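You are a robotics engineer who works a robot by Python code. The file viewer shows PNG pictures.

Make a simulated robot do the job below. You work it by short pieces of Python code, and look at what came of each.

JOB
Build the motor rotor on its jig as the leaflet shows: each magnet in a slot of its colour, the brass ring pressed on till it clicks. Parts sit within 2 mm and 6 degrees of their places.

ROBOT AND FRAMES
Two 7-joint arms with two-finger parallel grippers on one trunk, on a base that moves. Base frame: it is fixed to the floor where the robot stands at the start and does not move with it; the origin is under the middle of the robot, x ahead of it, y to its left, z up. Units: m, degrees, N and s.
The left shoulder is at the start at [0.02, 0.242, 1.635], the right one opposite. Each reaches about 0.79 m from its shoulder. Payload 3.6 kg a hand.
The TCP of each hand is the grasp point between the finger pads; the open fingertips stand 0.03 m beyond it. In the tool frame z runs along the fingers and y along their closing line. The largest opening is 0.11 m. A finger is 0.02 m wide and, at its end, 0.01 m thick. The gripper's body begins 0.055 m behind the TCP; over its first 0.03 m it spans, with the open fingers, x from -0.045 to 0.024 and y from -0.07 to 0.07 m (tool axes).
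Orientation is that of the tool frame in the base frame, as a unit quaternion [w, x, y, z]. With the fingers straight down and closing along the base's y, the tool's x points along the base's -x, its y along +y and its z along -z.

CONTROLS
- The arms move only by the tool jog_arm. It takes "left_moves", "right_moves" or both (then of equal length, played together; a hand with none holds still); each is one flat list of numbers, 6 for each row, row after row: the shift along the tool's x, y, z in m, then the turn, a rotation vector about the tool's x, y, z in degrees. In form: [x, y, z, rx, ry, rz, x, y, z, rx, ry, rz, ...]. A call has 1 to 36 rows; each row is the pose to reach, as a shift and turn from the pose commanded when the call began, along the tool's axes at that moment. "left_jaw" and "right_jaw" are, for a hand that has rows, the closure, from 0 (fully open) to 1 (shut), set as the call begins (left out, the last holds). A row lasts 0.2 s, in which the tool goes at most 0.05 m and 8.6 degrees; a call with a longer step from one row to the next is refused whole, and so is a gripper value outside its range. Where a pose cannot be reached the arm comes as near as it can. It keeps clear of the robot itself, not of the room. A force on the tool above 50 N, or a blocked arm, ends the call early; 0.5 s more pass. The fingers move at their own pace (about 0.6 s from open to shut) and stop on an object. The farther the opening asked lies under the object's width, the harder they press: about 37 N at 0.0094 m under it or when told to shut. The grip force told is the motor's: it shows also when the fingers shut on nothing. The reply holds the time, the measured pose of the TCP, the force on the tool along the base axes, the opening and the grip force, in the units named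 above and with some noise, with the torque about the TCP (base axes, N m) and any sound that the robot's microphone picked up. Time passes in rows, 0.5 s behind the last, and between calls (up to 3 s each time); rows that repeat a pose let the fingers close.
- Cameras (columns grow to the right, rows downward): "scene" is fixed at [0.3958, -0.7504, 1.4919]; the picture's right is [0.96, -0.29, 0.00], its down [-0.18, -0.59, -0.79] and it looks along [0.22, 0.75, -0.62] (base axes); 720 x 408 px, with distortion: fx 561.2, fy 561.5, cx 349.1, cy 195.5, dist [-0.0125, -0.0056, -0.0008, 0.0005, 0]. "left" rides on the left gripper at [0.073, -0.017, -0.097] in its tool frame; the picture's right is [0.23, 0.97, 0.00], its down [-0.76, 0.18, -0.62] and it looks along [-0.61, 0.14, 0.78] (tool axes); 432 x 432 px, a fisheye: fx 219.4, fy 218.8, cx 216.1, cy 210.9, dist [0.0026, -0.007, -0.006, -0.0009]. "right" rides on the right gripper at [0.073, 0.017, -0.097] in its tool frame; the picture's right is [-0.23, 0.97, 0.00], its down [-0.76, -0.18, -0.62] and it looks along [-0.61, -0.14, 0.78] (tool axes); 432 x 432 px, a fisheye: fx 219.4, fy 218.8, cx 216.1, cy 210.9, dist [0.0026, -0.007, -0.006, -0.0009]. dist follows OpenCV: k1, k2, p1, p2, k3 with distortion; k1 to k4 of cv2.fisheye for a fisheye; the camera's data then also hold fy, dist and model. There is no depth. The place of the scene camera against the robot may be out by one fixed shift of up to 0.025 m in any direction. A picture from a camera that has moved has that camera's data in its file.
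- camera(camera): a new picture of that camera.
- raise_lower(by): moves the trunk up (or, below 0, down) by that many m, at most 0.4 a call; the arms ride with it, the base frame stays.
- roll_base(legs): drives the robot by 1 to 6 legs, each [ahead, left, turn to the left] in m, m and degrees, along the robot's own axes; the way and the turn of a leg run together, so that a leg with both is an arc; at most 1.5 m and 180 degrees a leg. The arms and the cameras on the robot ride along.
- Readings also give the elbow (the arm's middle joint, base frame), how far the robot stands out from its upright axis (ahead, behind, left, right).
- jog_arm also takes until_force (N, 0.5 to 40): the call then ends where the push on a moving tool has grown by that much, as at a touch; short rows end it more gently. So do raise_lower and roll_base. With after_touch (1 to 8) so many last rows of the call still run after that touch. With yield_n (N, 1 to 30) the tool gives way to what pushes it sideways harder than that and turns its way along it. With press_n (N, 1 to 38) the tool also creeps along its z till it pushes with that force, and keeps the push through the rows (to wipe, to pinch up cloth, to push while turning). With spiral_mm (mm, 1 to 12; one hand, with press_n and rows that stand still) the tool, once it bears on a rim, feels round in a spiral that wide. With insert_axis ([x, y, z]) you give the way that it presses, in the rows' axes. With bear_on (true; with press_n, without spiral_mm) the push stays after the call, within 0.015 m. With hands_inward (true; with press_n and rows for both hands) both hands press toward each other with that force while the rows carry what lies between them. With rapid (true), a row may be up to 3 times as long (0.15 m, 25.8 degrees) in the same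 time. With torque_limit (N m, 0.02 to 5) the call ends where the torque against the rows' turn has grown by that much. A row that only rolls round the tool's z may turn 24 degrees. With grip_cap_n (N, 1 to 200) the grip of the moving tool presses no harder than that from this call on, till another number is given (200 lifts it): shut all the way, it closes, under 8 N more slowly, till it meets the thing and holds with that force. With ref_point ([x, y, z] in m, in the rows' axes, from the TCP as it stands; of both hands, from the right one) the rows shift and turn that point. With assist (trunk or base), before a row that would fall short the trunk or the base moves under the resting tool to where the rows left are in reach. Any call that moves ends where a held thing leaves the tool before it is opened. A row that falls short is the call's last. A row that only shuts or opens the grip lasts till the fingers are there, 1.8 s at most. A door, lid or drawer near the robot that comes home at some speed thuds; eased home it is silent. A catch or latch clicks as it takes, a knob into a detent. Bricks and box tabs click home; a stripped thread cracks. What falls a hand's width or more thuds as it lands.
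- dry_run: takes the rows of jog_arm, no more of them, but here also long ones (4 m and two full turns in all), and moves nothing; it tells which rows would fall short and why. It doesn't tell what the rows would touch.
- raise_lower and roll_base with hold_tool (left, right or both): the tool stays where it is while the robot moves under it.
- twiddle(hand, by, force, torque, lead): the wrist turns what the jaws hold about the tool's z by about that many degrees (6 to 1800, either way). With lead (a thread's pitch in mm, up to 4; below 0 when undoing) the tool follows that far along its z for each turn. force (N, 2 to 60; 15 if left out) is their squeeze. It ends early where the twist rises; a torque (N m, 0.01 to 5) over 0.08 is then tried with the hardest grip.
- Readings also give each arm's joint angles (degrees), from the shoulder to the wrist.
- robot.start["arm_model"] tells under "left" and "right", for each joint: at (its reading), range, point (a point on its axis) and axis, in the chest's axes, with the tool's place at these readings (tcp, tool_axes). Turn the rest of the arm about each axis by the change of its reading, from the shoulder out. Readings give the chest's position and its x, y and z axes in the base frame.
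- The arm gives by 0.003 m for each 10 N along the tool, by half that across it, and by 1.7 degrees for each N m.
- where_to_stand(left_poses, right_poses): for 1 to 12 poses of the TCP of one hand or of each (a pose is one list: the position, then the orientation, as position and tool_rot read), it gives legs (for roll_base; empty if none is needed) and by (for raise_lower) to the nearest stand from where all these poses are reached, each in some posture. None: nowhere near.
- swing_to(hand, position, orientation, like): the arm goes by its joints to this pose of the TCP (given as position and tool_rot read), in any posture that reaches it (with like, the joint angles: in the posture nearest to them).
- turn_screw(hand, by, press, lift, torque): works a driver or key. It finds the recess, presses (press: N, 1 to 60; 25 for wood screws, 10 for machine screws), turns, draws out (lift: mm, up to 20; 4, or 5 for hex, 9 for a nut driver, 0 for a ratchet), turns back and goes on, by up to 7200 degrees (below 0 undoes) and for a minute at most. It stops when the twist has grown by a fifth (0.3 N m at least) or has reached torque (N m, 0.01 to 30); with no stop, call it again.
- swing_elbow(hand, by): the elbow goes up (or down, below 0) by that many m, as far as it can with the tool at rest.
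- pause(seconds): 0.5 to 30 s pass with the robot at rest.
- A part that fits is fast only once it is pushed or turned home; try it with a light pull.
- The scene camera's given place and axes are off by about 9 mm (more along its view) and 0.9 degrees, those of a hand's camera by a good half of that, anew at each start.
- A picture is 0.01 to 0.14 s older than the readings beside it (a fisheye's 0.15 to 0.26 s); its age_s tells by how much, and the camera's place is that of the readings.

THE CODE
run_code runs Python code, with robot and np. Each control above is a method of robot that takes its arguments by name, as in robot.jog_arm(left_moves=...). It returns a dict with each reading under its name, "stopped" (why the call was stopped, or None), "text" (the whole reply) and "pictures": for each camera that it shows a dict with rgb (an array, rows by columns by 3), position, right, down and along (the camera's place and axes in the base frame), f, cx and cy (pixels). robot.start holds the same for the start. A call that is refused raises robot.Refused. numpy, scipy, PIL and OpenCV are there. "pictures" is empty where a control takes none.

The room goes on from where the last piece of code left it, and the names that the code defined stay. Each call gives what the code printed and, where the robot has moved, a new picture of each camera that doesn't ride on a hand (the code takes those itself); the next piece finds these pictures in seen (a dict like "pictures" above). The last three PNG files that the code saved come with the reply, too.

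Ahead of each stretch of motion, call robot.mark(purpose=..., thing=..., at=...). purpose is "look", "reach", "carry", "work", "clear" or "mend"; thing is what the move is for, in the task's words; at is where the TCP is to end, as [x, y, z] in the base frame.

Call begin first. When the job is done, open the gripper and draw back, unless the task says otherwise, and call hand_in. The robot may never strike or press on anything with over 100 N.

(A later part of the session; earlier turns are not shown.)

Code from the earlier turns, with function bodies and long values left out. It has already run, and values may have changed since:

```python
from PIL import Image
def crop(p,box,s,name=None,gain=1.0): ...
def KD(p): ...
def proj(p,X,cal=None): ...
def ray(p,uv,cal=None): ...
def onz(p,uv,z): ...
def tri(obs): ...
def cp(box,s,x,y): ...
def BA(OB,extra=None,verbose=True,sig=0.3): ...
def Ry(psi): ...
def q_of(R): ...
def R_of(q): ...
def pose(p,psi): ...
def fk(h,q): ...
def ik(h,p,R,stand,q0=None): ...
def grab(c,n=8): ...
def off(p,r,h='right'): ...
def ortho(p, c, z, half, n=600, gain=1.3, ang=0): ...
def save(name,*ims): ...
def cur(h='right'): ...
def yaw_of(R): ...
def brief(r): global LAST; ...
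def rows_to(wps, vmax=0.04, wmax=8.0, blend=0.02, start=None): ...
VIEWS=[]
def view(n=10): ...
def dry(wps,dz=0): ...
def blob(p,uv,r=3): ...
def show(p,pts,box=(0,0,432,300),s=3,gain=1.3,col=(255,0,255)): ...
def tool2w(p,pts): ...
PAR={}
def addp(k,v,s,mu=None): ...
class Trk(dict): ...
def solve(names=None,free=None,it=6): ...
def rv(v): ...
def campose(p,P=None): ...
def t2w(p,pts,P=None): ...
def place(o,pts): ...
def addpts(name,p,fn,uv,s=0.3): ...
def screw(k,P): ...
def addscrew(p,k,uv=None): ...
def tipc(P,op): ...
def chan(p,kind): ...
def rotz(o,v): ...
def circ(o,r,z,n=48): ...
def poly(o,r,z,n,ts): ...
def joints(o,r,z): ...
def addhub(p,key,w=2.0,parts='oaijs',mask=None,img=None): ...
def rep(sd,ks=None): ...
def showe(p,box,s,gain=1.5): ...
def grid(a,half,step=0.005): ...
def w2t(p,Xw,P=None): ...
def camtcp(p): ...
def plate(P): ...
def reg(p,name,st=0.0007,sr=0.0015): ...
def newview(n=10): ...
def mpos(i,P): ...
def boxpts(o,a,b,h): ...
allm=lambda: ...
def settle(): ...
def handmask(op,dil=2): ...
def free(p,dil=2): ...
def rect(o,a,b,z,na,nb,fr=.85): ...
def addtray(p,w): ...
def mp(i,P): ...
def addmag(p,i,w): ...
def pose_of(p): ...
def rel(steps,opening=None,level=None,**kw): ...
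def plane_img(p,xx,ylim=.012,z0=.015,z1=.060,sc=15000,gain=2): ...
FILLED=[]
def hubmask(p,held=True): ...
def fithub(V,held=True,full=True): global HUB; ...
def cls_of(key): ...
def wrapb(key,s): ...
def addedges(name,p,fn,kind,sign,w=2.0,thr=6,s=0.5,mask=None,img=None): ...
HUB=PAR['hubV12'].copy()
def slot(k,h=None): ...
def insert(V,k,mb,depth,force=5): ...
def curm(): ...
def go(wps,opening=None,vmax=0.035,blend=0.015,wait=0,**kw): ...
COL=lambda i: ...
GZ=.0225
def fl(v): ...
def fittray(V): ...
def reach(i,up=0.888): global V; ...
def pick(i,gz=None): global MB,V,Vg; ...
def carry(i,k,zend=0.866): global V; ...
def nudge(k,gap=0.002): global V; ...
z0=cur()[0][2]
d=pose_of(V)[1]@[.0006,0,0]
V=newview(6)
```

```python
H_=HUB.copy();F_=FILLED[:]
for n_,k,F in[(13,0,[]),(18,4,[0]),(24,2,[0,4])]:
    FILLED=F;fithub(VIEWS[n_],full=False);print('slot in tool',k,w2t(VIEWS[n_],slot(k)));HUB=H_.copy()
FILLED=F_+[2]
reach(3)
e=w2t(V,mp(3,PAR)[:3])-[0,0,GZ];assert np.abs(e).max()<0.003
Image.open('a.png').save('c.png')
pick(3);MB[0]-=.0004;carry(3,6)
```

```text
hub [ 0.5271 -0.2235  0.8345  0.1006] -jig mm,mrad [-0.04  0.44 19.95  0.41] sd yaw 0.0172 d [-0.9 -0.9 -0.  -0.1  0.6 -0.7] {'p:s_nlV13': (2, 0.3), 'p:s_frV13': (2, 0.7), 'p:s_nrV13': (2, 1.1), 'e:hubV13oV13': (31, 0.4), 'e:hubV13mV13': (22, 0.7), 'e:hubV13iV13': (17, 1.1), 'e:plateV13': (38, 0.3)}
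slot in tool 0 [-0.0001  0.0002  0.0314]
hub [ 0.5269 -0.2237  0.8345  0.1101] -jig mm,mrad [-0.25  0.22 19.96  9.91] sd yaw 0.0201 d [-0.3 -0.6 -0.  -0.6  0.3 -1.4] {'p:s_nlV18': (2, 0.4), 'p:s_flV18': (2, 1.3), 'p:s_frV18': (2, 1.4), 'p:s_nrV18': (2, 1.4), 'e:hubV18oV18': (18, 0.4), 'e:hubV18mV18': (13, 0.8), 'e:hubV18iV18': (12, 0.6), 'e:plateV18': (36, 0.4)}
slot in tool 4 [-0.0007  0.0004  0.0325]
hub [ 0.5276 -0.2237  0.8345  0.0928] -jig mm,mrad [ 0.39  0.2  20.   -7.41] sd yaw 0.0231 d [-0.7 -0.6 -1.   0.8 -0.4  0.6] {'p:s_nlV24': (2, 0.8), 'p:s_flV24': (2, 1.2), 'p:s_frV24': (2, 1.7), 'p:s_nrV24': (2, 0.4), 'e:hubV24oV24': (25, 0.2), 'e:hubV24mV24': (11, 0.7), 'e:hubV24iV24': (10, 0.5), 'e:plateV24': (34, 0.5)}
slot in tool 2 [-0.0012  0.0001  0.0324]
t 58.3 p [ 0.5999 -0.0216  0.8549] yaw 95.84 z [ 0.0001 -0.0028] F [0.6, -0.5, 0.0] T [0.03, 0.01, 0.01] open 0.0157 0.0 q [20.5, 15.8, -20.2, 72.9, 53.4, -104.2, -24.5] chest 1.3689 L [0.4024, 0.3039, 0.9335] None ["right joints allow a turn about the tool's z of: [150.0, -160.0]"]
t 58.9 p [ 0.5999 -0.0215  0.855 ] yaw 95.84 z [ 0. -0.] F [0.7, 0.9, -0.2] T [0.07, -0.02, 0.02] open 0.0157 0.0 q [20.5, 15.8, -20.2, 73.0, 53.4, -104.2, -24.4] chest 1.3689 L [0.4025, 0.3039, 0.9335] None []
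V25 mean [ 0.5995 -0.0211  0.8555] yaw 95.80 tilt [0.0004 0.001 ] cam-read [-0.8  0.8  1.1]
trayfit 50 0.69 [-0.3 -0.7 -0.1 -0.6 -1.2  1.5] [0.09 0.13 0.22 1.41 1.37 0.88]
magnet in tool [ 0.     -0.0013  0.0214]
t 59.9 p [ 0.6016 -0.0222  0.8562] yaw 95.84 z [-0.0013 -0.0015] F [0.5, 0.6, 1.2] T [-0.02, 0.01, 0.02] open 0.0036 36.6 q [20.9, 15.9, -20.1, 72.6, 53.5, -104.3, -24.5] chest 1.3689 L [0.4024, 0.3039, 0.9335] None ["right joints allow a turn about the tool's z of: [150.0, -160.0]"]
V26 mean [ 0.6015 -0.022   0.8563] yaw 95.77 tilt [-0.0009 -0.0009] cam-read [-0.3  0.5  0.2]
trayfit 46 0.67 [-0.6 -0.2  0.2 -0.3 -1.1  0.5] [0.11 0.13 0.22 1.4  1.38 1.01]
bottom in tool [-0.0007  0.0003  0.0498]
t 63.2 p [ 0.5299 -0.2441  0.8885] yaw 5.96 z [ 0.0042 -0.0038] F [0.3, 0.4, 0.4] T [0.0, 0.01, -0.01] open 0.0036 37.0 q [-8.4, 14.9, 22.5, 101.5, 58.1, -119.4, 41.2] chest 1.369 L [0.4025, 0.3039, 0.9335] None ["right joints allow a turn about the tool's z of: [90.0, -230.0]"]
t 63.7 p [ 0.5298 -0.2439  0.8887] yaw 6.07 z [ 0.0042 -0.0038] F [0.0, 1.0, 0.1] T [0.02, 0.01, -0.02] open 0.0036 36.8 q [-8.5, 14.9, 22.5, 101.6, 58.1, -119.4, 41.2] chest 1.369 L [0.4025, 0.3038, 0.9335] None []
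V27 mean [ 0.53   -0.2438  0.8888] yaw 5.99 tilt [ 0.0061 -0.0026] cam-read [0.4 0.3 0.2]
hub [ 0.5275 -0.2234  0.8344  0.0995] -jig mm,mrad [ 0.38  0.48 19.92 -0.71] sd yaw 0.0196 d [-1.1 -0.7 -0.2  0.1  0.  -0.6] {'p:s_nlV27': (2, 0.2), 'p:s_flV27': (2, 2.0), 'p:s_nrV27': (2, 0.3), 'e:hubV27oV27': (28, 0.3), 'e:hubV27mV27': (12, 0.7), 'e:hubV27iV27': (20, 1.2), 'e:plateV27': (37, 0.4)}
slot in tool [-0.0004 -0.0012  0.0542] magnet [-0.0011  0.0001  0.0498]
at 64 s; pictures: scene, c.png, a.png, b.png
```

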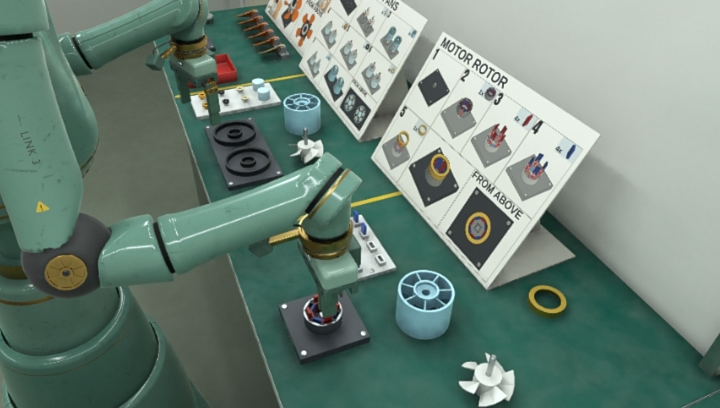

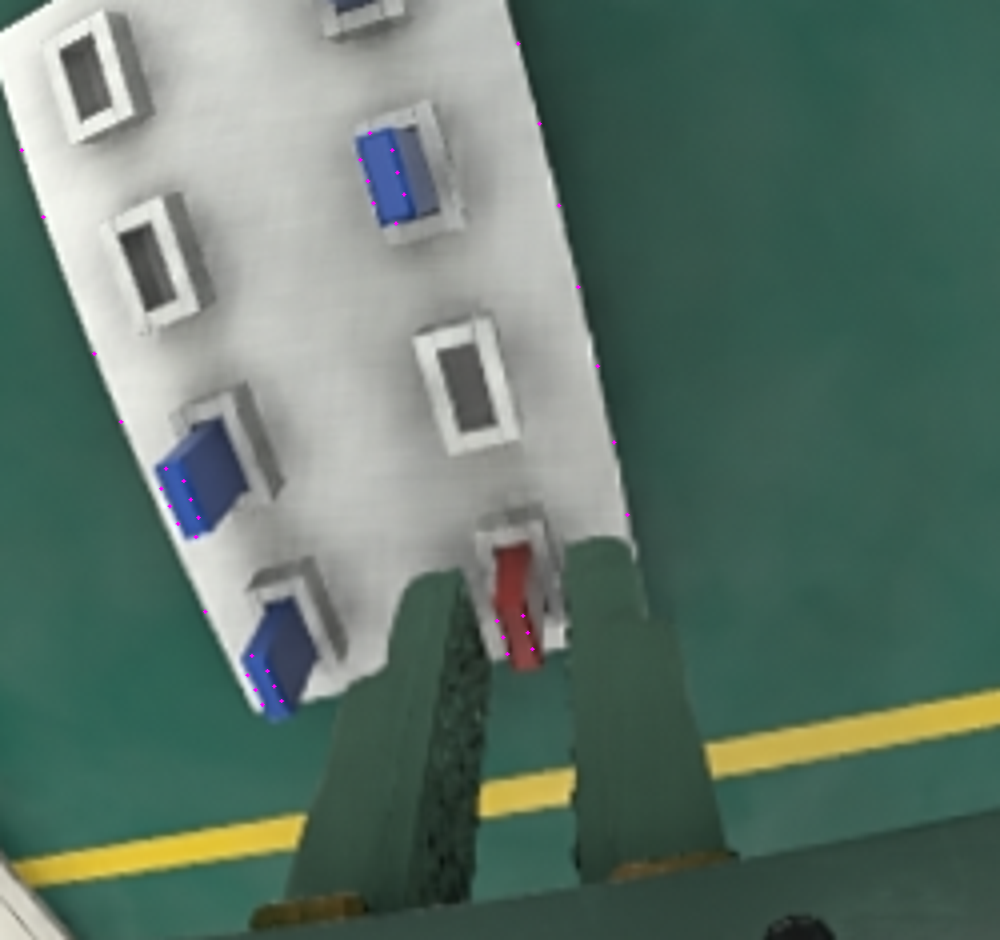

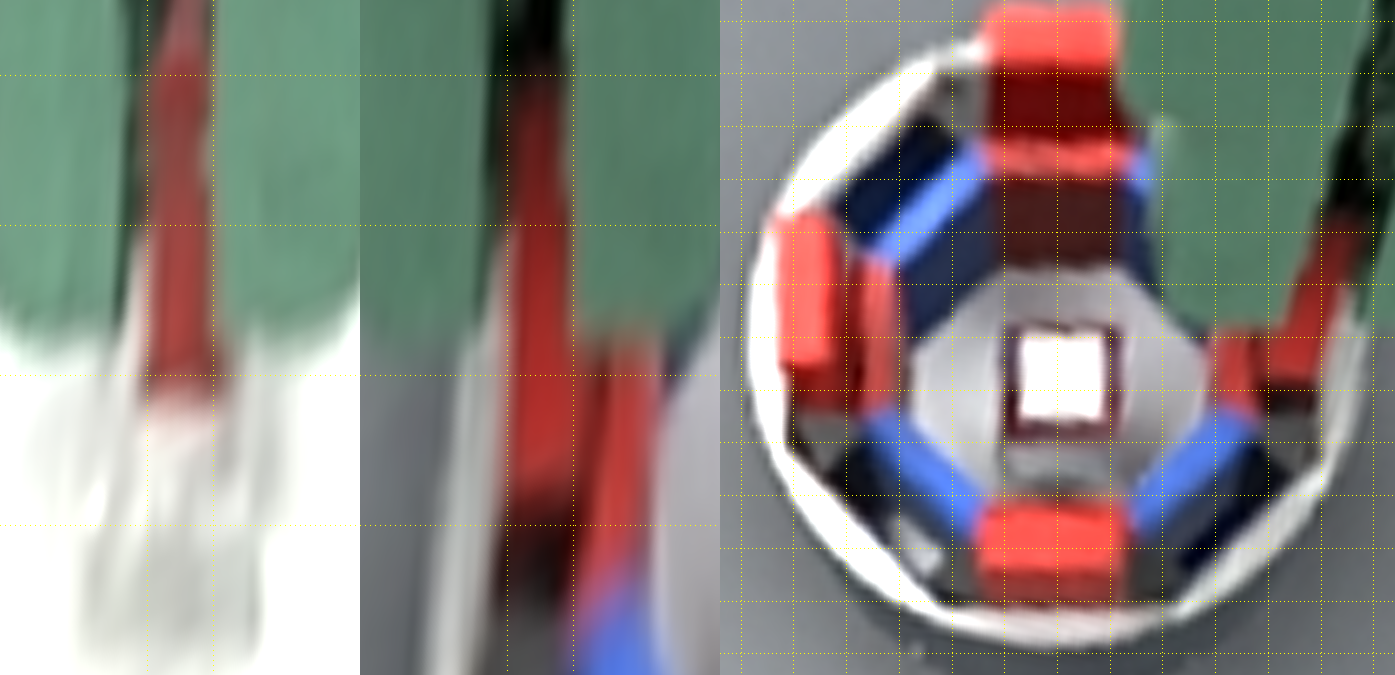

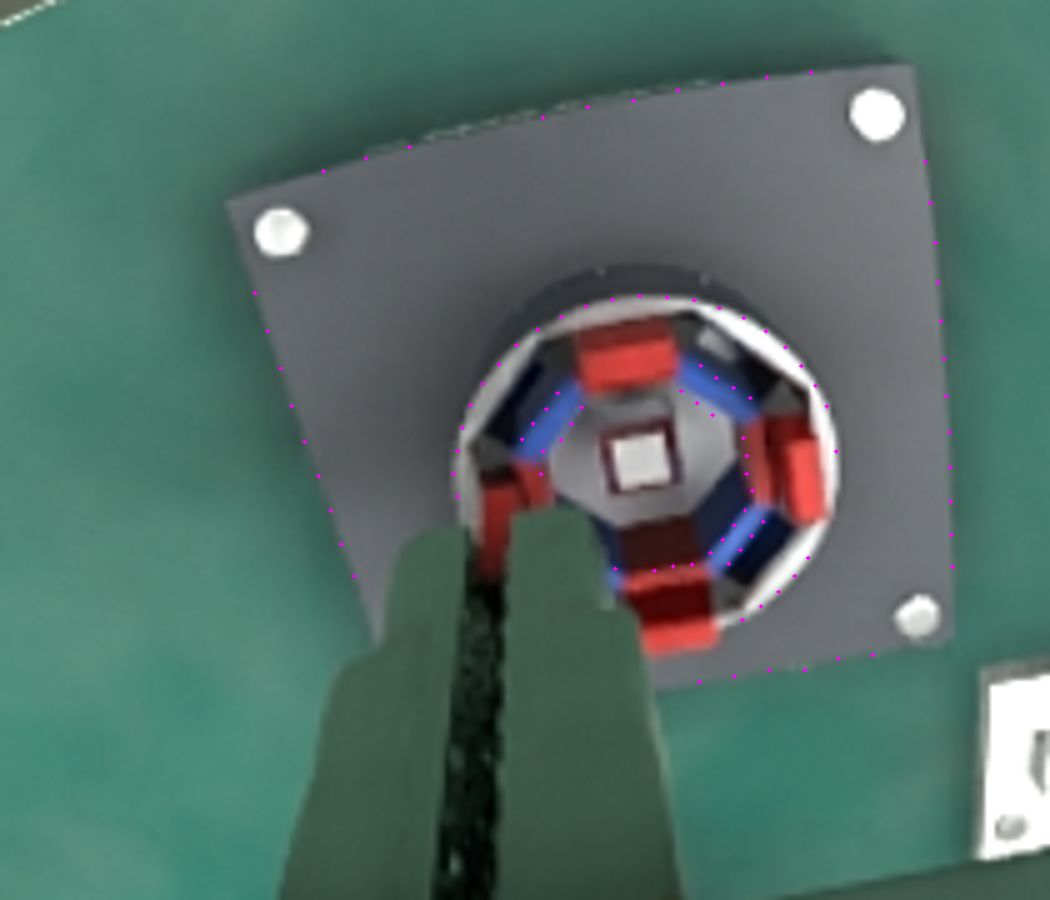

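```python
MB=np.array([-.0009,.0002,.0499])
nudge(6)
assert np.abs(w2t(V,slot(6))-MB)[:2].max()<0.0009
insert(V,6,MB,.0205)
V=newview(6);crop(V,(140,80,320,230),4,'b.png',1.6)
```

```text
nudge [-0.0003 -0.0014 -0.0043]
t 64.3 p [ 0.5291 -0.2481  0.8875] yaw 6.07 z [ 0.0041 -0.0018] F [0.4, 0.2, 0.2] T [-0.02, -0.02, 0.02] open 0.0036 36.7 q [-8.6, 15.1, 22.7, 101.2, 58.0, -118.8, 40.6] chest 1.369 L [0.4024, 0.3038, 0.9336] None ["right joints allow a turn about the tool's z of: [90.0, -230.0]"]
t 64.8 p [ 0.5291 -0.2481  0.8876] yaw 6.07 z [ 0.0042 -0.0038] F [0.7, 0.1, -0.4] T [0.02, -0.01, 0.05] open 0.0036 36.9 q [-8.7, 15.1, 22.6, 101.2, 58.0, -118.8, 40.7] chest 1.369 L [0.4024, 0.3038, 0.9336] None []
V28 mean [ 0.5294 -0.2474  0.888 ] yaw 6.02 tilt [ 0.0052 -0.0035] cam-read [0.7 1.5 0.8]
hub [ 0.5275 -0.2235  0.8344  0.1045] -jig mm,mrad [ 0.36  0.46 19.89  4.34] sd yaw 0.0216 d [-0.8  0.6 -1.1  0.4  0.3 -1.4] {'p:s_nlV28': (2, 0.0), 'p:s_flV28': (2, 1.6), 'p:s_nrV28': (2, 0.6), 'e:hubV28oV28': (24, 0.2), 'e:hubV28mV28': (10, 0.6), 'e:hubV28iV28': (18, 1.3), 'e:plateV28': (36, 0.4)}
slot in tool [-0.0011  0.001   0.0525] magnet [-0.0009  0.0002  0.0499]
corr [ 0.0001  0.0008 -0.0026]
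t 67.4 p [ 0.5288 -0.2464  0.866 ] yaw 6.07 z [ 0.0042 -0.0038] F [-0.5, 0.4, 1.7] T [-0.01, 0.02, 0.03] open 0.0036 37.0 q [-8.6, 15.4, 21.1, 97.1, 54.7, -112.5, 37.6] chest 1.369 L [0.4022, 0.3039, 0.9336] stopped in row 9 (right hand): the force on the tool changed by as much as was asked; the commanded pose now lies on the row's line, as far along as the tool got ["right joints allow a turn about the tool's z of: [100.0, -230.0]", "stopped in row 9 (right hand): the force on the tool changed by as much as was asked; the commanded pose now lies on the row's line, as far along as the tool got"]
inserted 0.019
V29 mean [ 0.5291 -0.2461  0.8663] yaw 5.97 tilt [ 0.0053 -0.0037] cam-read [0.7 0.7 0.6]
at 67 s; pictures: scene, a.png, b.png
```

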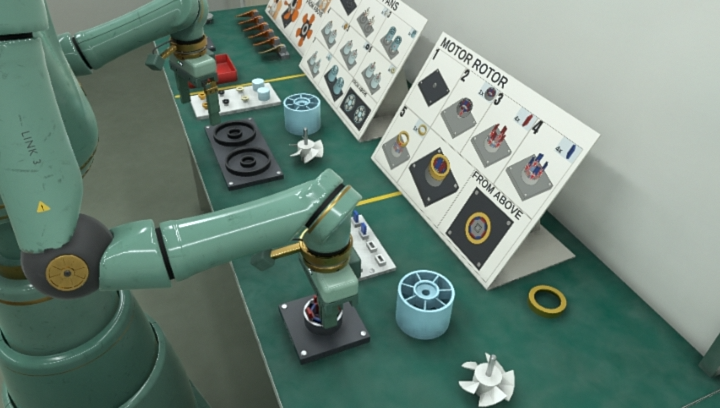

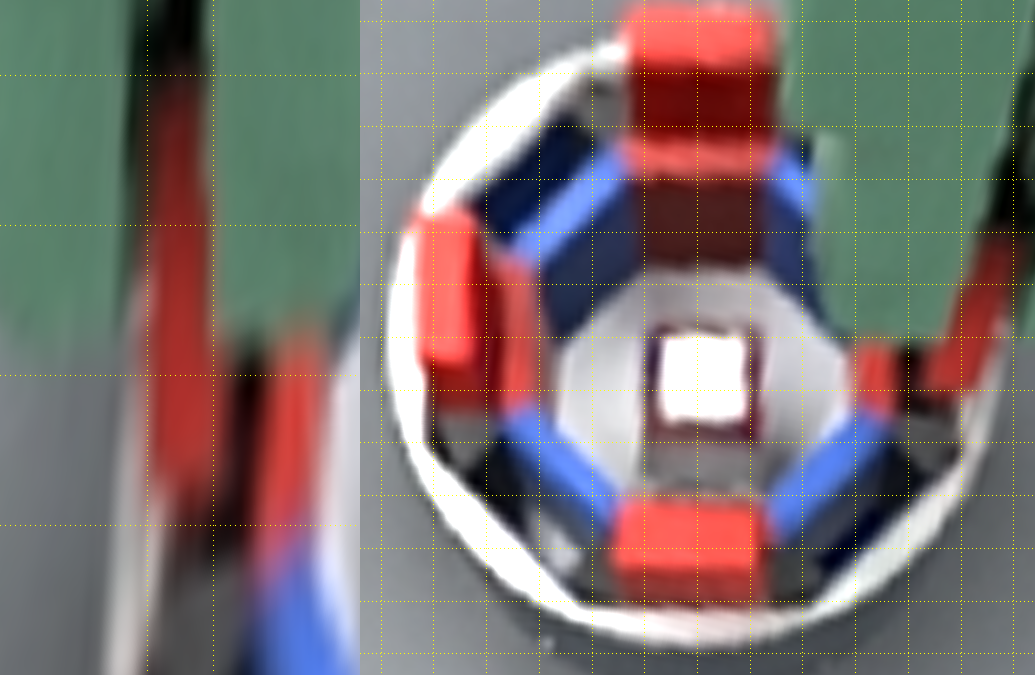

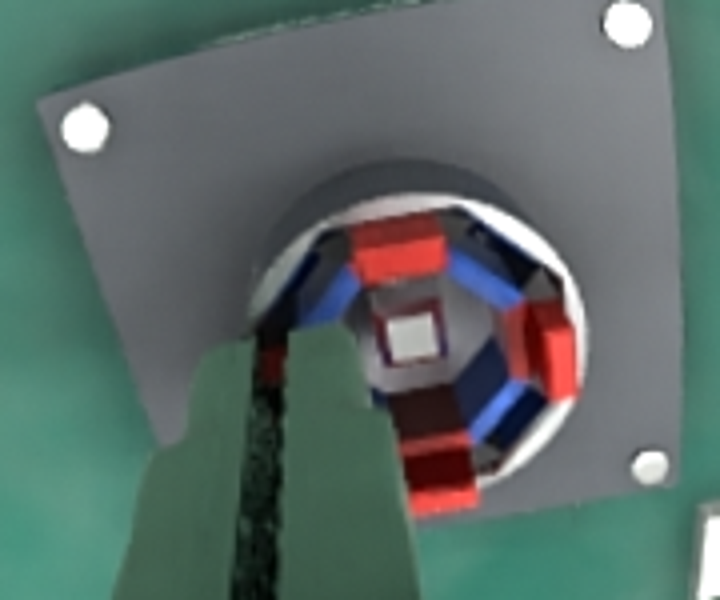

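```python
FILLED.append(6);GZ=.023
def fetch(i,k):
    global MB
    reach(i,up=0.890)
    e=w2t(V,mp(i,PAR)[:3])-[0,0,GZ];assert np.abs(e).max()<0.0035
    Image.open('a.png').save('c.png')
    pick(i);MB[0]-=.0002;MB[1]=.0002;carry(i,k,0.876)
fetch(7,3)
```

```text
t 71.0 p [ 0.6444 -0.0186  0.8554] yaw 95.91 z [-0.003   0.0027] F [-0.4, -0.8, -0.1] T [0.03, 0.01, -0.03] open 0.0158 0.1 q [29.9, 14.8, -21.3, 58.4, 53.0, -98.2, -31.4] chest 1.369 L [0.4035, 0.3049, 0.9327] None ["right joints allow a turn about the tool's z of: [240.0, -150.0]"]
t 71.5 p [ 0.6444 -0.0188  0.8557] yaw 95.84 z [-0.0016  0.0042] F [0.7, -0.4, 1.0] T [0.03, 0.01, 0.02] open 0.0158 0.1 q [29.8, 14.9, -21.3, 58.7, 53.0, -98.3, -31.2] chest 1.369 L [0.4036, 0.3051, 0.9326] None []
V30 mean [ 0.6445 -0.0182  0.8563] yaw 95.73 tilt [-0.0024  0.0051] cam-read [0.3 1.2 1.2]
trayfit 37 0.94 [ 0.7  0.9 -0.2  0.3  0.7  2.7] [0.09 0.14 0.23 1.45 1.37 1.16]
magnet in tool [-0.0001  0.0009  0.0221]
t 72.9 p [ 0.6441 -0.0173  0.857 ] yaw 95.68 z [-0.0016  0.0042] F [-1.1, -0.5, 1.1] T [-0.02, 0.01, 0.01] open 0.0037 37.2 q [29.7, 14.9, -21.2, 59.1, 53.1, -98.7, -30.9] chest 1.369 L [0.4035, 0.3051, 0.9326] None ["right joints allow a turn about the tool's z of: [240.0, -150.0]"]
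V31 mean [ 0.6436 -0.0169  0.8574] yaw 95.70 tilt [-0.0021  0.0047] cam-read [-1.   0.8  0.8]
trayfit 33 1.34 [ 0.5 -0.1  0.3  0.  -0.2  0.8] [0.11 0.15 0.26 1.45 1.39 1.25]
bottom in tool [ 0.0005 -0.0003  0.051 ]
t 75.6 p [ 0.51   -0.2082  0.8885] yaw 51.08 z [-0.0009 -0.0027] F [-0.8, 0.0, 0.4] T [-0.01, -0.02, 0.0] open 0.0037 37.0 q [-12.9, 22.9, 9.5, 105.9, 62.4, -114.7, 9.5] chest 1.3696 L [0.4036, 0.305, 0.9326] None ["right joints allow a turn about the tool's z of: [110.0, -200.0]"]
t 76.1 p [ 0.51   -0.2082  0.8886] yaw 51.08 z [-0.0009 -0.0027] F [0.2, -0.1, -0.8] T [0.03, -0.02, 0.0] open 0.0037 37.6 q [-12.9, 22.9, 9.6, 105.9, 62.4, -114.8, 9.5] chest 1.3696 L [0.4035, 0.305, 0.9326] None []
V32 mean [ 0.5103 -0.2084  0.8884] yaw 51.01 tilt [-0.001  -0.0018] cam-read [ 0.7 -0.4 -0.3]
hub [ 0.5279 -0.2239  0.8344  0.101 ] -jig mm,mrad [ 0.69  0.   19.88  0.77] sd yaw 0.0248 d [-0.8 -0.2 -0.3 -0.4  0.1  0.2] {'p:s_nlV32': (2, 0.3), 'p:s_frV32': (2, 1.2), 'p:s_nrV32': (2, 0.2), 'e:hubV32oV32': (22, 0.3), 'e:hubV32mV32': (7, 0.8), 'e:hubV32iV32': (12, 0.7), 'e:plateV32': (35, 0.3)}
slot in tool [ 0.0001 -0.0014  0.0537] magnet [0.0003 0.0002 0.051 ]
at 76 s; pictures: scene, c.png, a.png, b.png
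```

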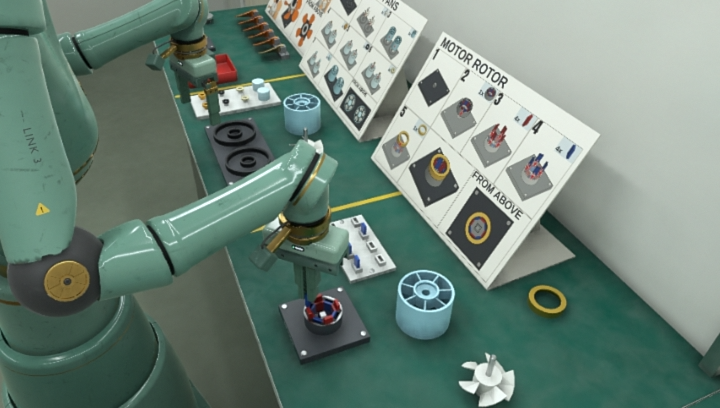

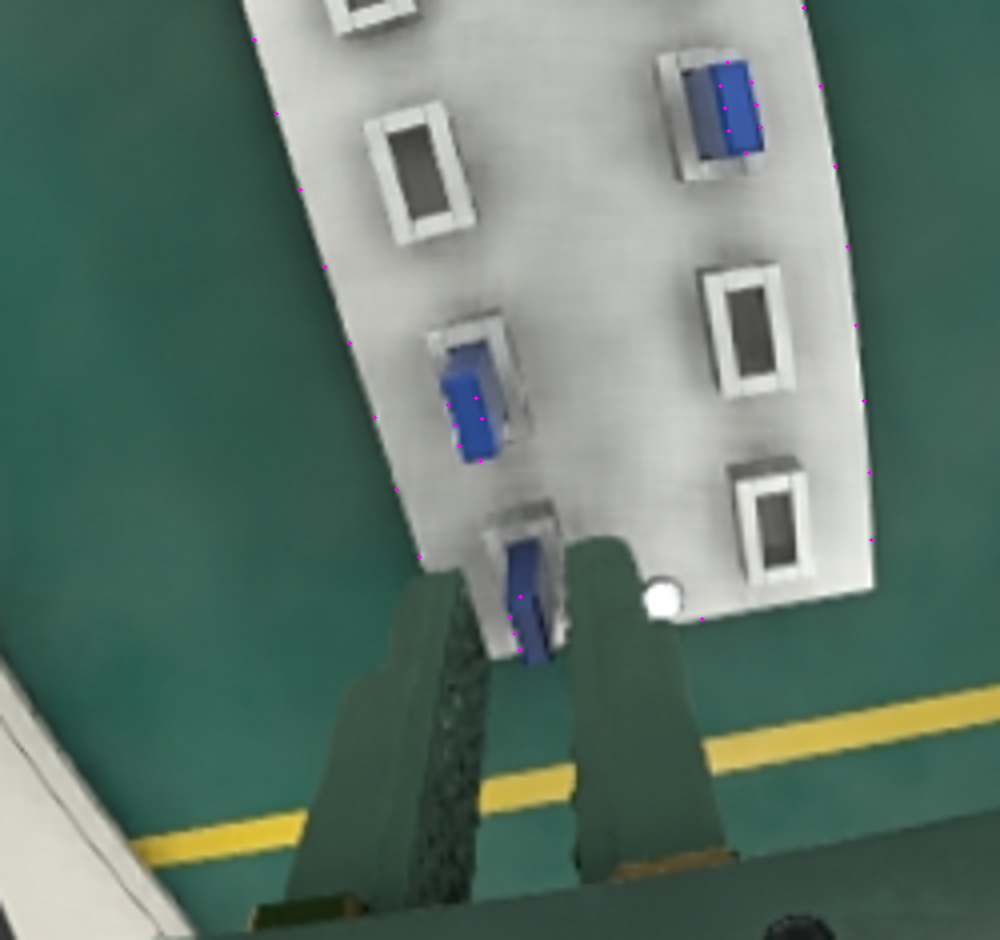

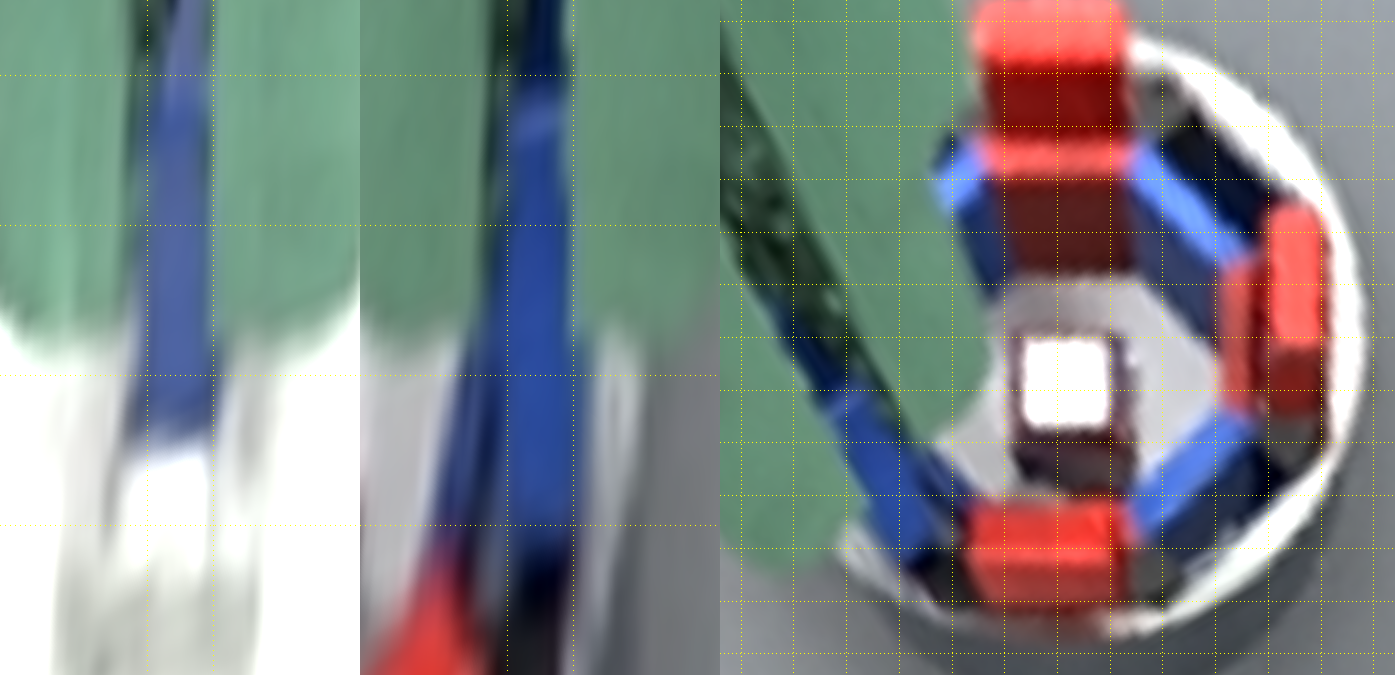

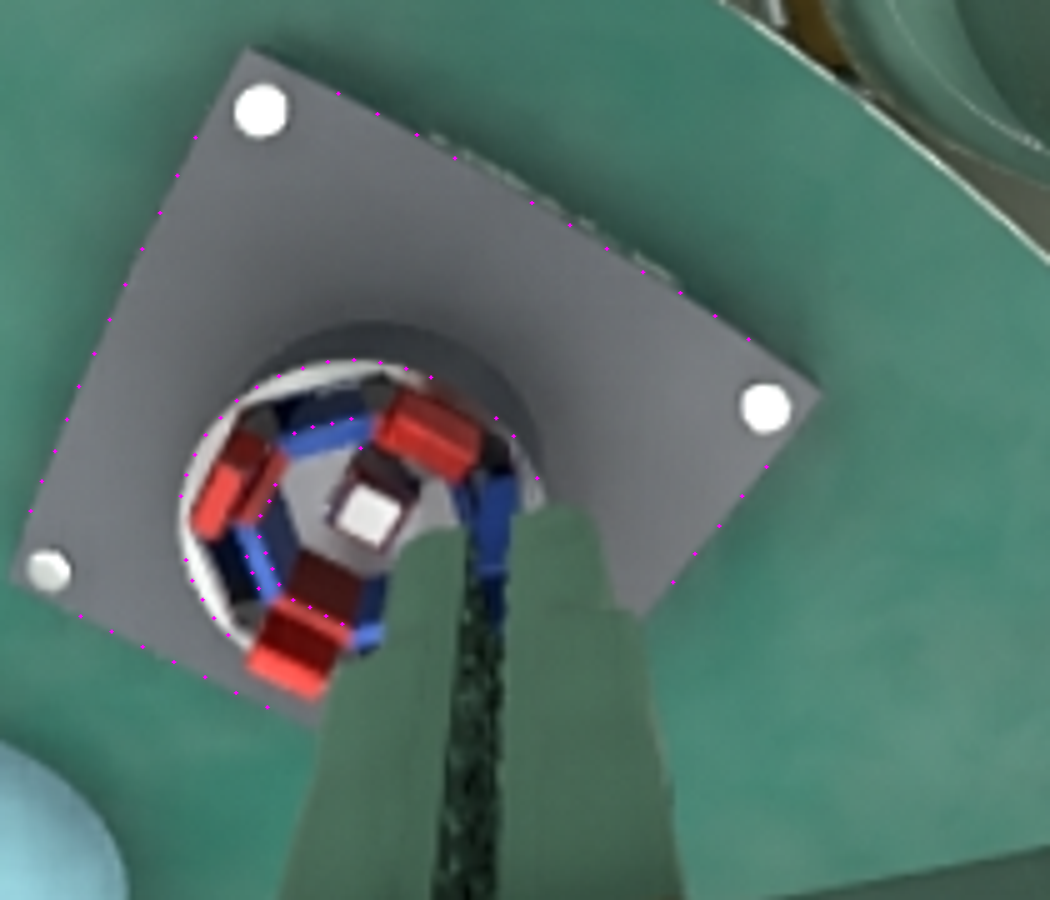

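```python
HUB[:2]=(HUB[:2]+PAR['hubV28'][:2])/2
nudge(3,0.0015)
assert np.abs(w2t(V,slot(3))-MB)[:2].max()<0.0009
insert(V,3,MB,MB[2]-.0412)
V=settle();fithub(V,full=False);print(w2t(V,slot(3)));crop(V,(120,80,300,230),4,'b.png',1.6)
```

```text
nudge [ 0.0011 -0.0007 -0.0027]
t 76.5 p [ 0.5098 -0.2089  0.8874] yaw 51.08 z [0. 0.] F [0.8, -0.4, -0.6] T [0.02, 0.02, 0.01] open 0.0037 36.9 q [-12.7, 23.0, 9.5, 105.6, 62.4, -114.7, 9.3] chest 1.3696 L [0.4036, 0.305, 0.9326] None ["right joints allow a turn about the tool's z of: [110.0, -200.0]"]
t 77.0 p [ 0.5096 -0.209   0.8874] yaw 51.08 z [-0.0009 -0.0027] F [0.7, 0.2, -0.4] T [0.0, -0.03, 0.03] open 0.0037 37.0 q [-12.7, 23.0, 9.5, 105.6, 62.4, -114.7, 9.3] chest 1.3696 L [0.4035, 0.305, 0.9327] None []
V33 mean [ 0.5106 -0.2085  0.8882] yaw 51.08 tilt [ 0.0001 -0.0015] cam-read [2.1 1.1 1.6]
hub [ 0.5278 -0.2238  0.8344  0.093 ] -jig mm,mrad [ 0.65  0.09 19.88 -7.23] sd yaw 0.025 d [ 0.1 -0.4 -0.4 -0.3  0.2  0. ] {'p:s_nlV33': (2, 0.3), 'p:s_frV33': (2, 0.9), 'p:s_nrV33': (2, 0.3), 'e:hubV33oV33': (22, 0.3), 'e:hubV33mV33': (7, 0.8), 'e:hubV33iV33': (11, 0.6), 'e:plateV33': (34, 0.3)}
slot in tool [ 0.0006 -0.0002  0.0534] magnet [0.0003 0.0002 0.051 ]
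corr [ 0.0001 -0.0005 -0.0024]
t 78.5 p [ 0.5108 -0.2098  0.8765] yaw 51.08 z [0. 0.] F [0.2, 0.8, 1.2] T [0.03, -0.03, -0.02] open 0.0037 36.5 q [-12.6, 22.9, 8.9, 103.3, 60.4, -111.4, 7.2] chest 1.3696 L [0.4034, 0.3051, 0.9327] None ["right joints allow a turn about the tool's z of: [110.0, -200.0]"]
inserted 0.0085
t 79.0 p [ 0.5107 -0.2099  0.8764] yaw 51.08 z [0. 0.] F [-0.3, -0.2, 0.8] T [-0.03, -0.02, 0.0] open 0.0037 37.5 q [-12.6, 22.9, 8.8, 103.4, 60.4, -111.4, 7.2] chest 1.3696 L [0.4034, 0.3051, 0.9327] None []
V34 mean [ 0.511  -0.2092  0.8766] yaw 51.08 tilt [-0.0005 -0.    ] cam-read [0.6 1.4 0.3]
hub [ 0.528  -0.224   0.8344  0.1003] -jig mm,mrad [ 0.8  -0.11 19.87  0.06] sd yaw 0.0238 d [ 0.  -0.6 -0.5 -0.4 -0.1 -0.2] {'p:s_nlV34': (2, 0.8), 'p:s_frV34': (2, 0.9), 'p:s_nrV34': (2, 0.3), 'e:hubV34oV34': (20, 0.4), 'e:hubV34mV34': (8, 0.9), 'e:hubV34iV34': (10, 0.5), 'e:plateV34': (35, 0.3)}
[0.0002 0.0003 0.0417]
at 79 s; pictures: scene, a.png, b.png
```

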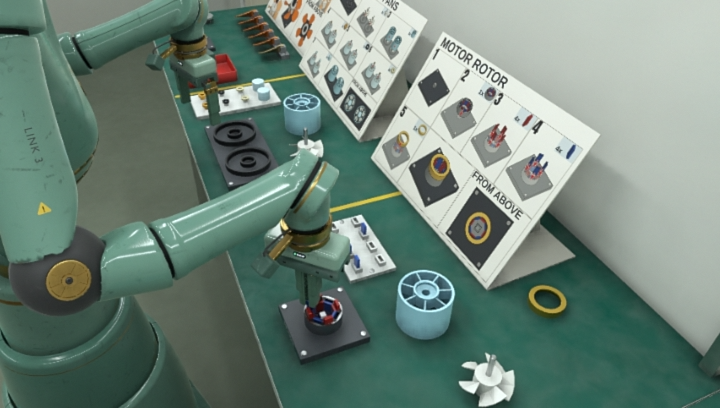

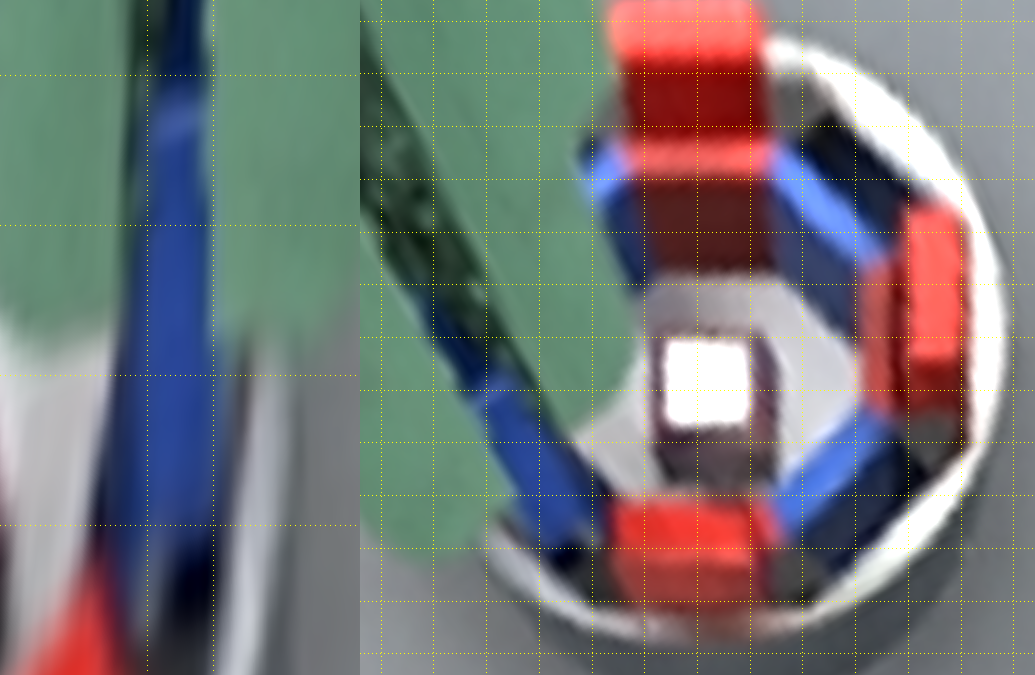

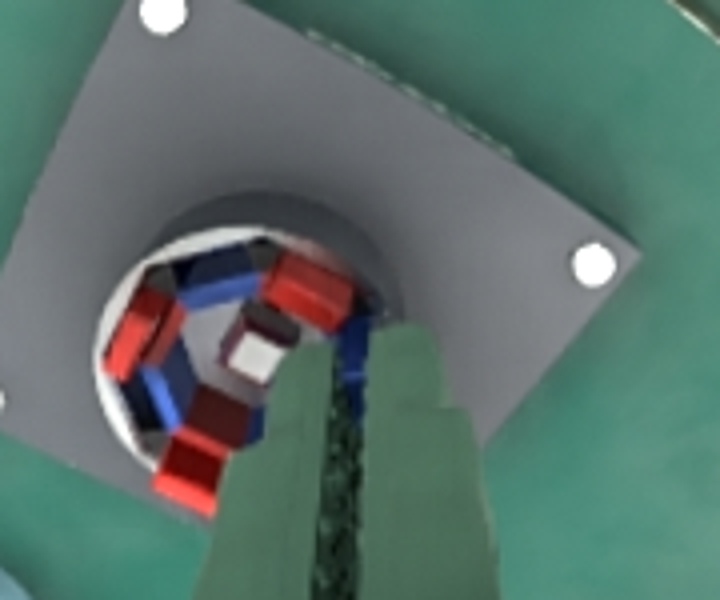

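```python
FILLED.append(3)
fetch(6,7)
```

```text
t 81.9 p [ 0.648  -0.053   0.8554] yaw 95.68 z [ 0.0016 -0.0042] F [-0.3, -0.1, -0.2] T [0.02, -0.01, 0.01] open 0.016 0.0 q [27.1, 17.8, -17.9, 61.4, 53.6, -99.1, -33.9] chest 1.3694 L [0.4035, 0.305, 0.9327] None ["right joints allow a turn about the tool's z of: [270.0, -140.0]"]
t 82.4 p [ 0.6477 -0.0528  0.8552] yaw 95.51 z [ 0. -0.] F [-0.1, 0.7, -0.5] T [-0.05, 0.01, 0.03] open 0.016 0.0 q [27.0, 17.8, -17.9, 61.5, 53.6, -99.1, -33.9] chest 1.3694 L [0.4036, 0.3051, 0.9326] None []
V35 mean [ 0.6481 -0.0524  0.8551] yaw 95.50 tilt [0.0004 0.0001] cam-read [ 0.8  0.8 -0.2]
trayfit 46 1.0 [ 0.7 -0.8  0.1 -0.2  0.9  2.8] [0.09 0.12 0.22 1.41 1.39 1.14]
magnet in tool [-0.0006  0.0007  0.0211]
t 83.5 p [ 0.6473 -0.053   0.8581] yaw 95.51 z [ 0. -0.] F [0.4, -0.2, 0.4] T [-0.01, -0.01, -0.02] open 0.0037 37.2 q [26.8, 17.8, -17.8, 62.1, 53.8, -99.7, -33.5] chest 1.3694 L [0.4036, 0.3051, 0.9326] None ["right joints allow a turn about the tool's z of: [270.0, -140.0]"]
V36 mean [ 0.648  -0.0527  0.8579] yaw 95.55 tilt [ 0.0005 -0.0001] cam-read [ 1.3  0.7 -0.5]
trayfit 38 0.71 [ 0.2  0.1  0.2 -0.2  1.5  0.4] [0.12 0.13 0.28 1.42 1.4  1.23]
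bottom in tool [0.     0.0001 0.0513]
t 86.1 p [ 0.5448 -0.2392  0.8893] yaw 50.67 z [ 0.0017 -0.0036] F [0.1, -0.3, -0.1] T [-0.01, -0.01, 0.02] open 0.0037 36.9 q [-8.7, 26.4, 12.0, 98.8, 64.8, -113.3, 4.8] chest 1.3691 L [0.4036, 0.3051, 0.9326] None ["right joints allow a turn about the tool's z of: [160.0, -190.0]"]
t 86.6 p [ 0.5445 -0.2392  0.8892] yaw 50.77 z [ 0.0017 -0.0036] F [-0.3, 0.1, -0.2] T [-0.01, 0.0, -0.01] open 0.0037 36.7 q [-8.8, 26.3, 12.0, 98.9, 64.8, -113.3, 4.8] chest 1.3692 L [0.4035, 0.305, 0.9327] None []
V37 mean [ 0.5456 -0.2387  0.8899] yaw 50.71 tilt [ 0.0017 -0.0026] cam-read [2.2 0.9 1.3]
hub [ 0.5278 -0.2239  0.8344  0.0998] -jig mm,mrad [ 0.65  0.03 19.91 -0.43] sd yaw 0.0223 d [-0.9  0.8 -0.   0.   0.1 -0.9] {'p:s_nlV37': (2, 0.4), 'p:s_flV37': (2, 0.8), 'p:s_frV37': (2, 0.9), 'p:s_nrV37': (2, 0.7), 'e:hubV37oV37': (26, 0.3), 'e:hubV37mV37': (7, 0.4), 'e:hubV37iV37': (15, 0.4), 'e:plateV37': (38, 0.4)}
slot in tool [-0.0003 -0.0003  0.0554] magnet [-0.0002  0.0002  0.0513]
at 87 s; pictures: scene, c.png, a.png, b.png
```

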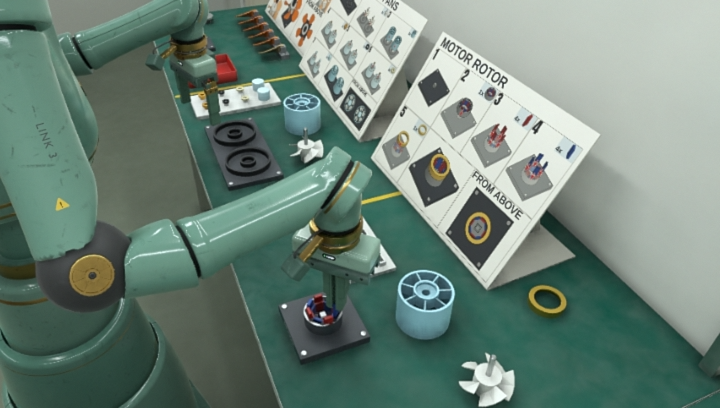

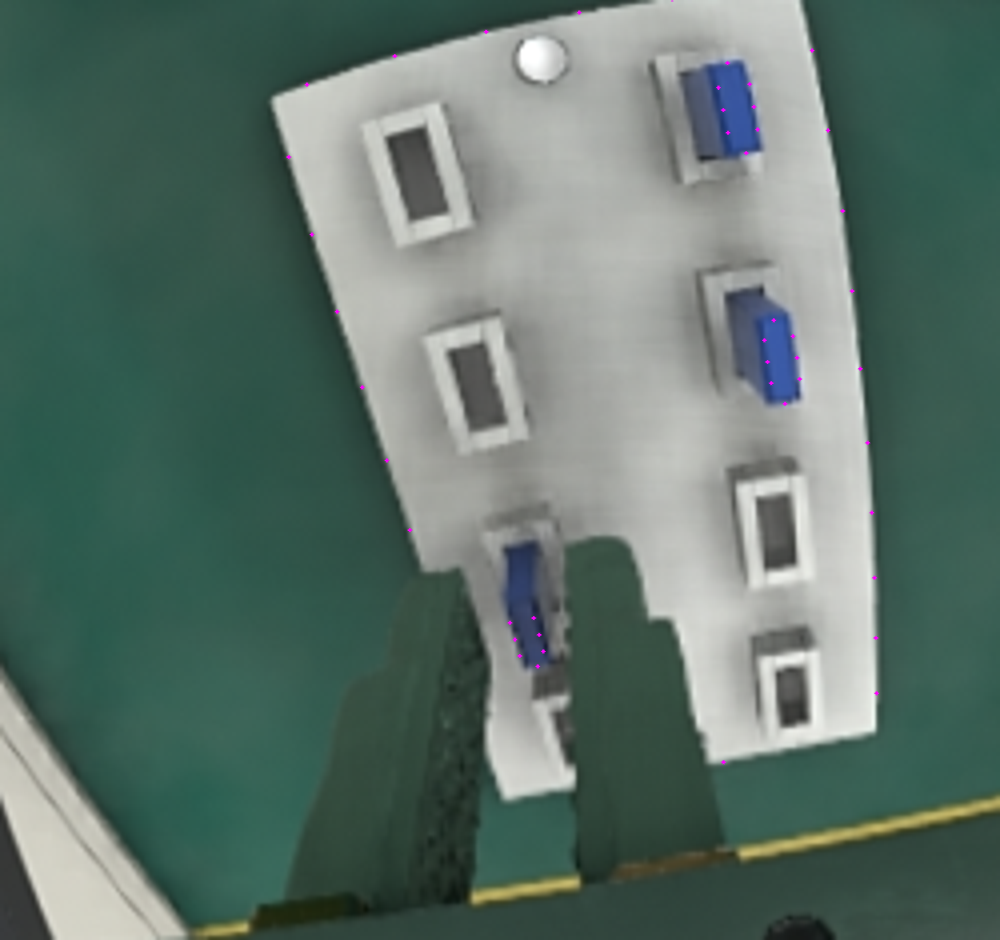

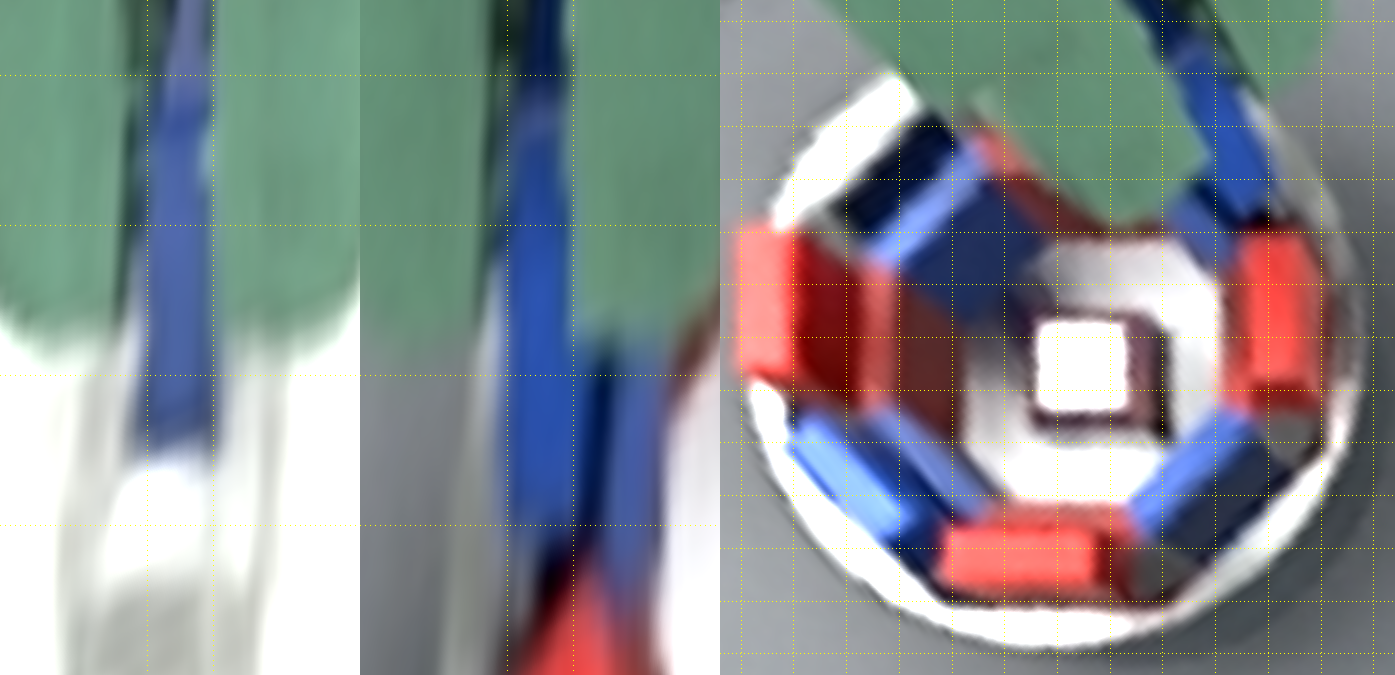

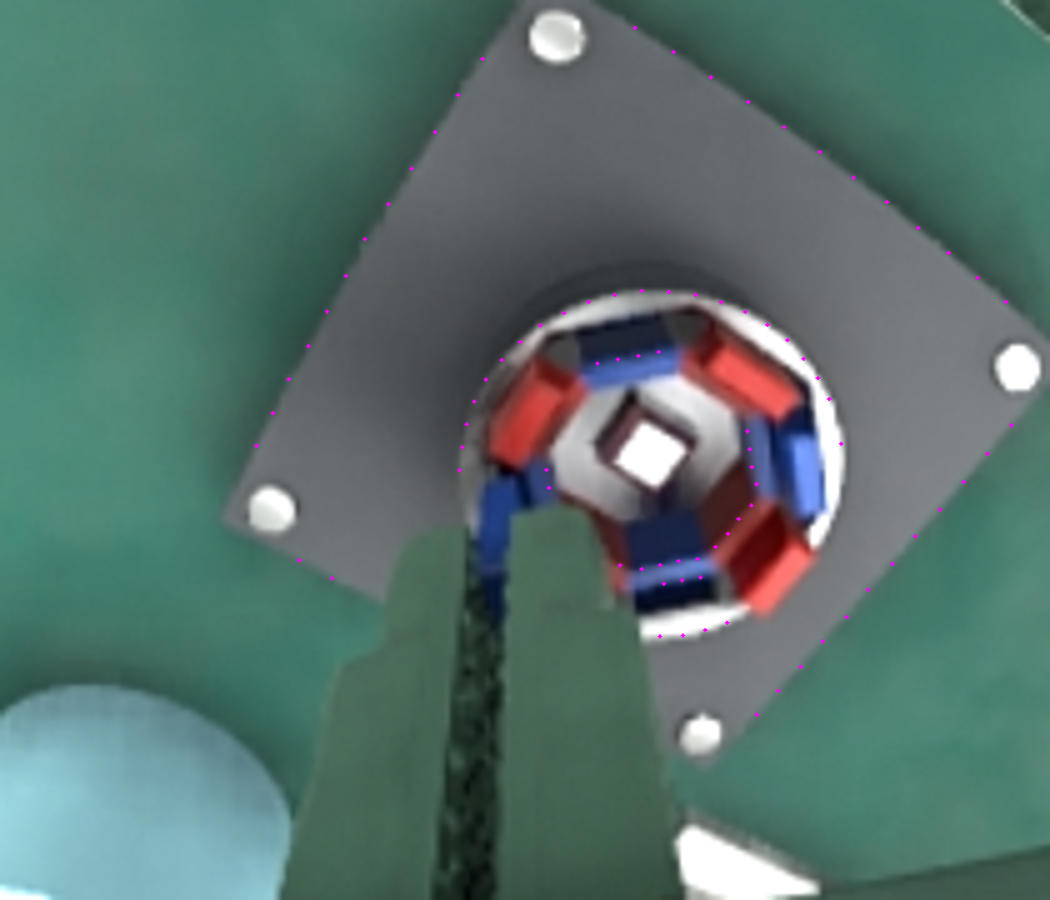

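```python
MB[:2]=[.0001,.0001]
insert(V,7,MB,MB[2]-.0412)
V=newview(6);crop(V,(140,80,320,230),4,'b.png',1.6)
```

```text
corr [ 0.0006 -0.     -0.0041]
t 88.1 p [ 0.5462 -0.2379  0.8761] yaw 50.77 z [ 0.0017 -0.0036] F [0.1, 0.5, 2.0] T [-0.03, 0.03, -0.01] open 0.0037 37.0 q [-8.3, 26.1, 11.0, 96.0, 62.6, -109.8, 2.4] chest 1.3692 L [0.4034, 0.305, 0.9327] None ["right joints allow a turn about the tool's z of: [160.0, -190.0]"]
inserted 0.009
V38 mean [ 0.5457 -0.238   0.8761] yaw 50.74 tilt [ 0.0011 -0.0023] cam-read [-1.1 -0.3 -0. ]
at 88 s; pictures: scene, b.png
```

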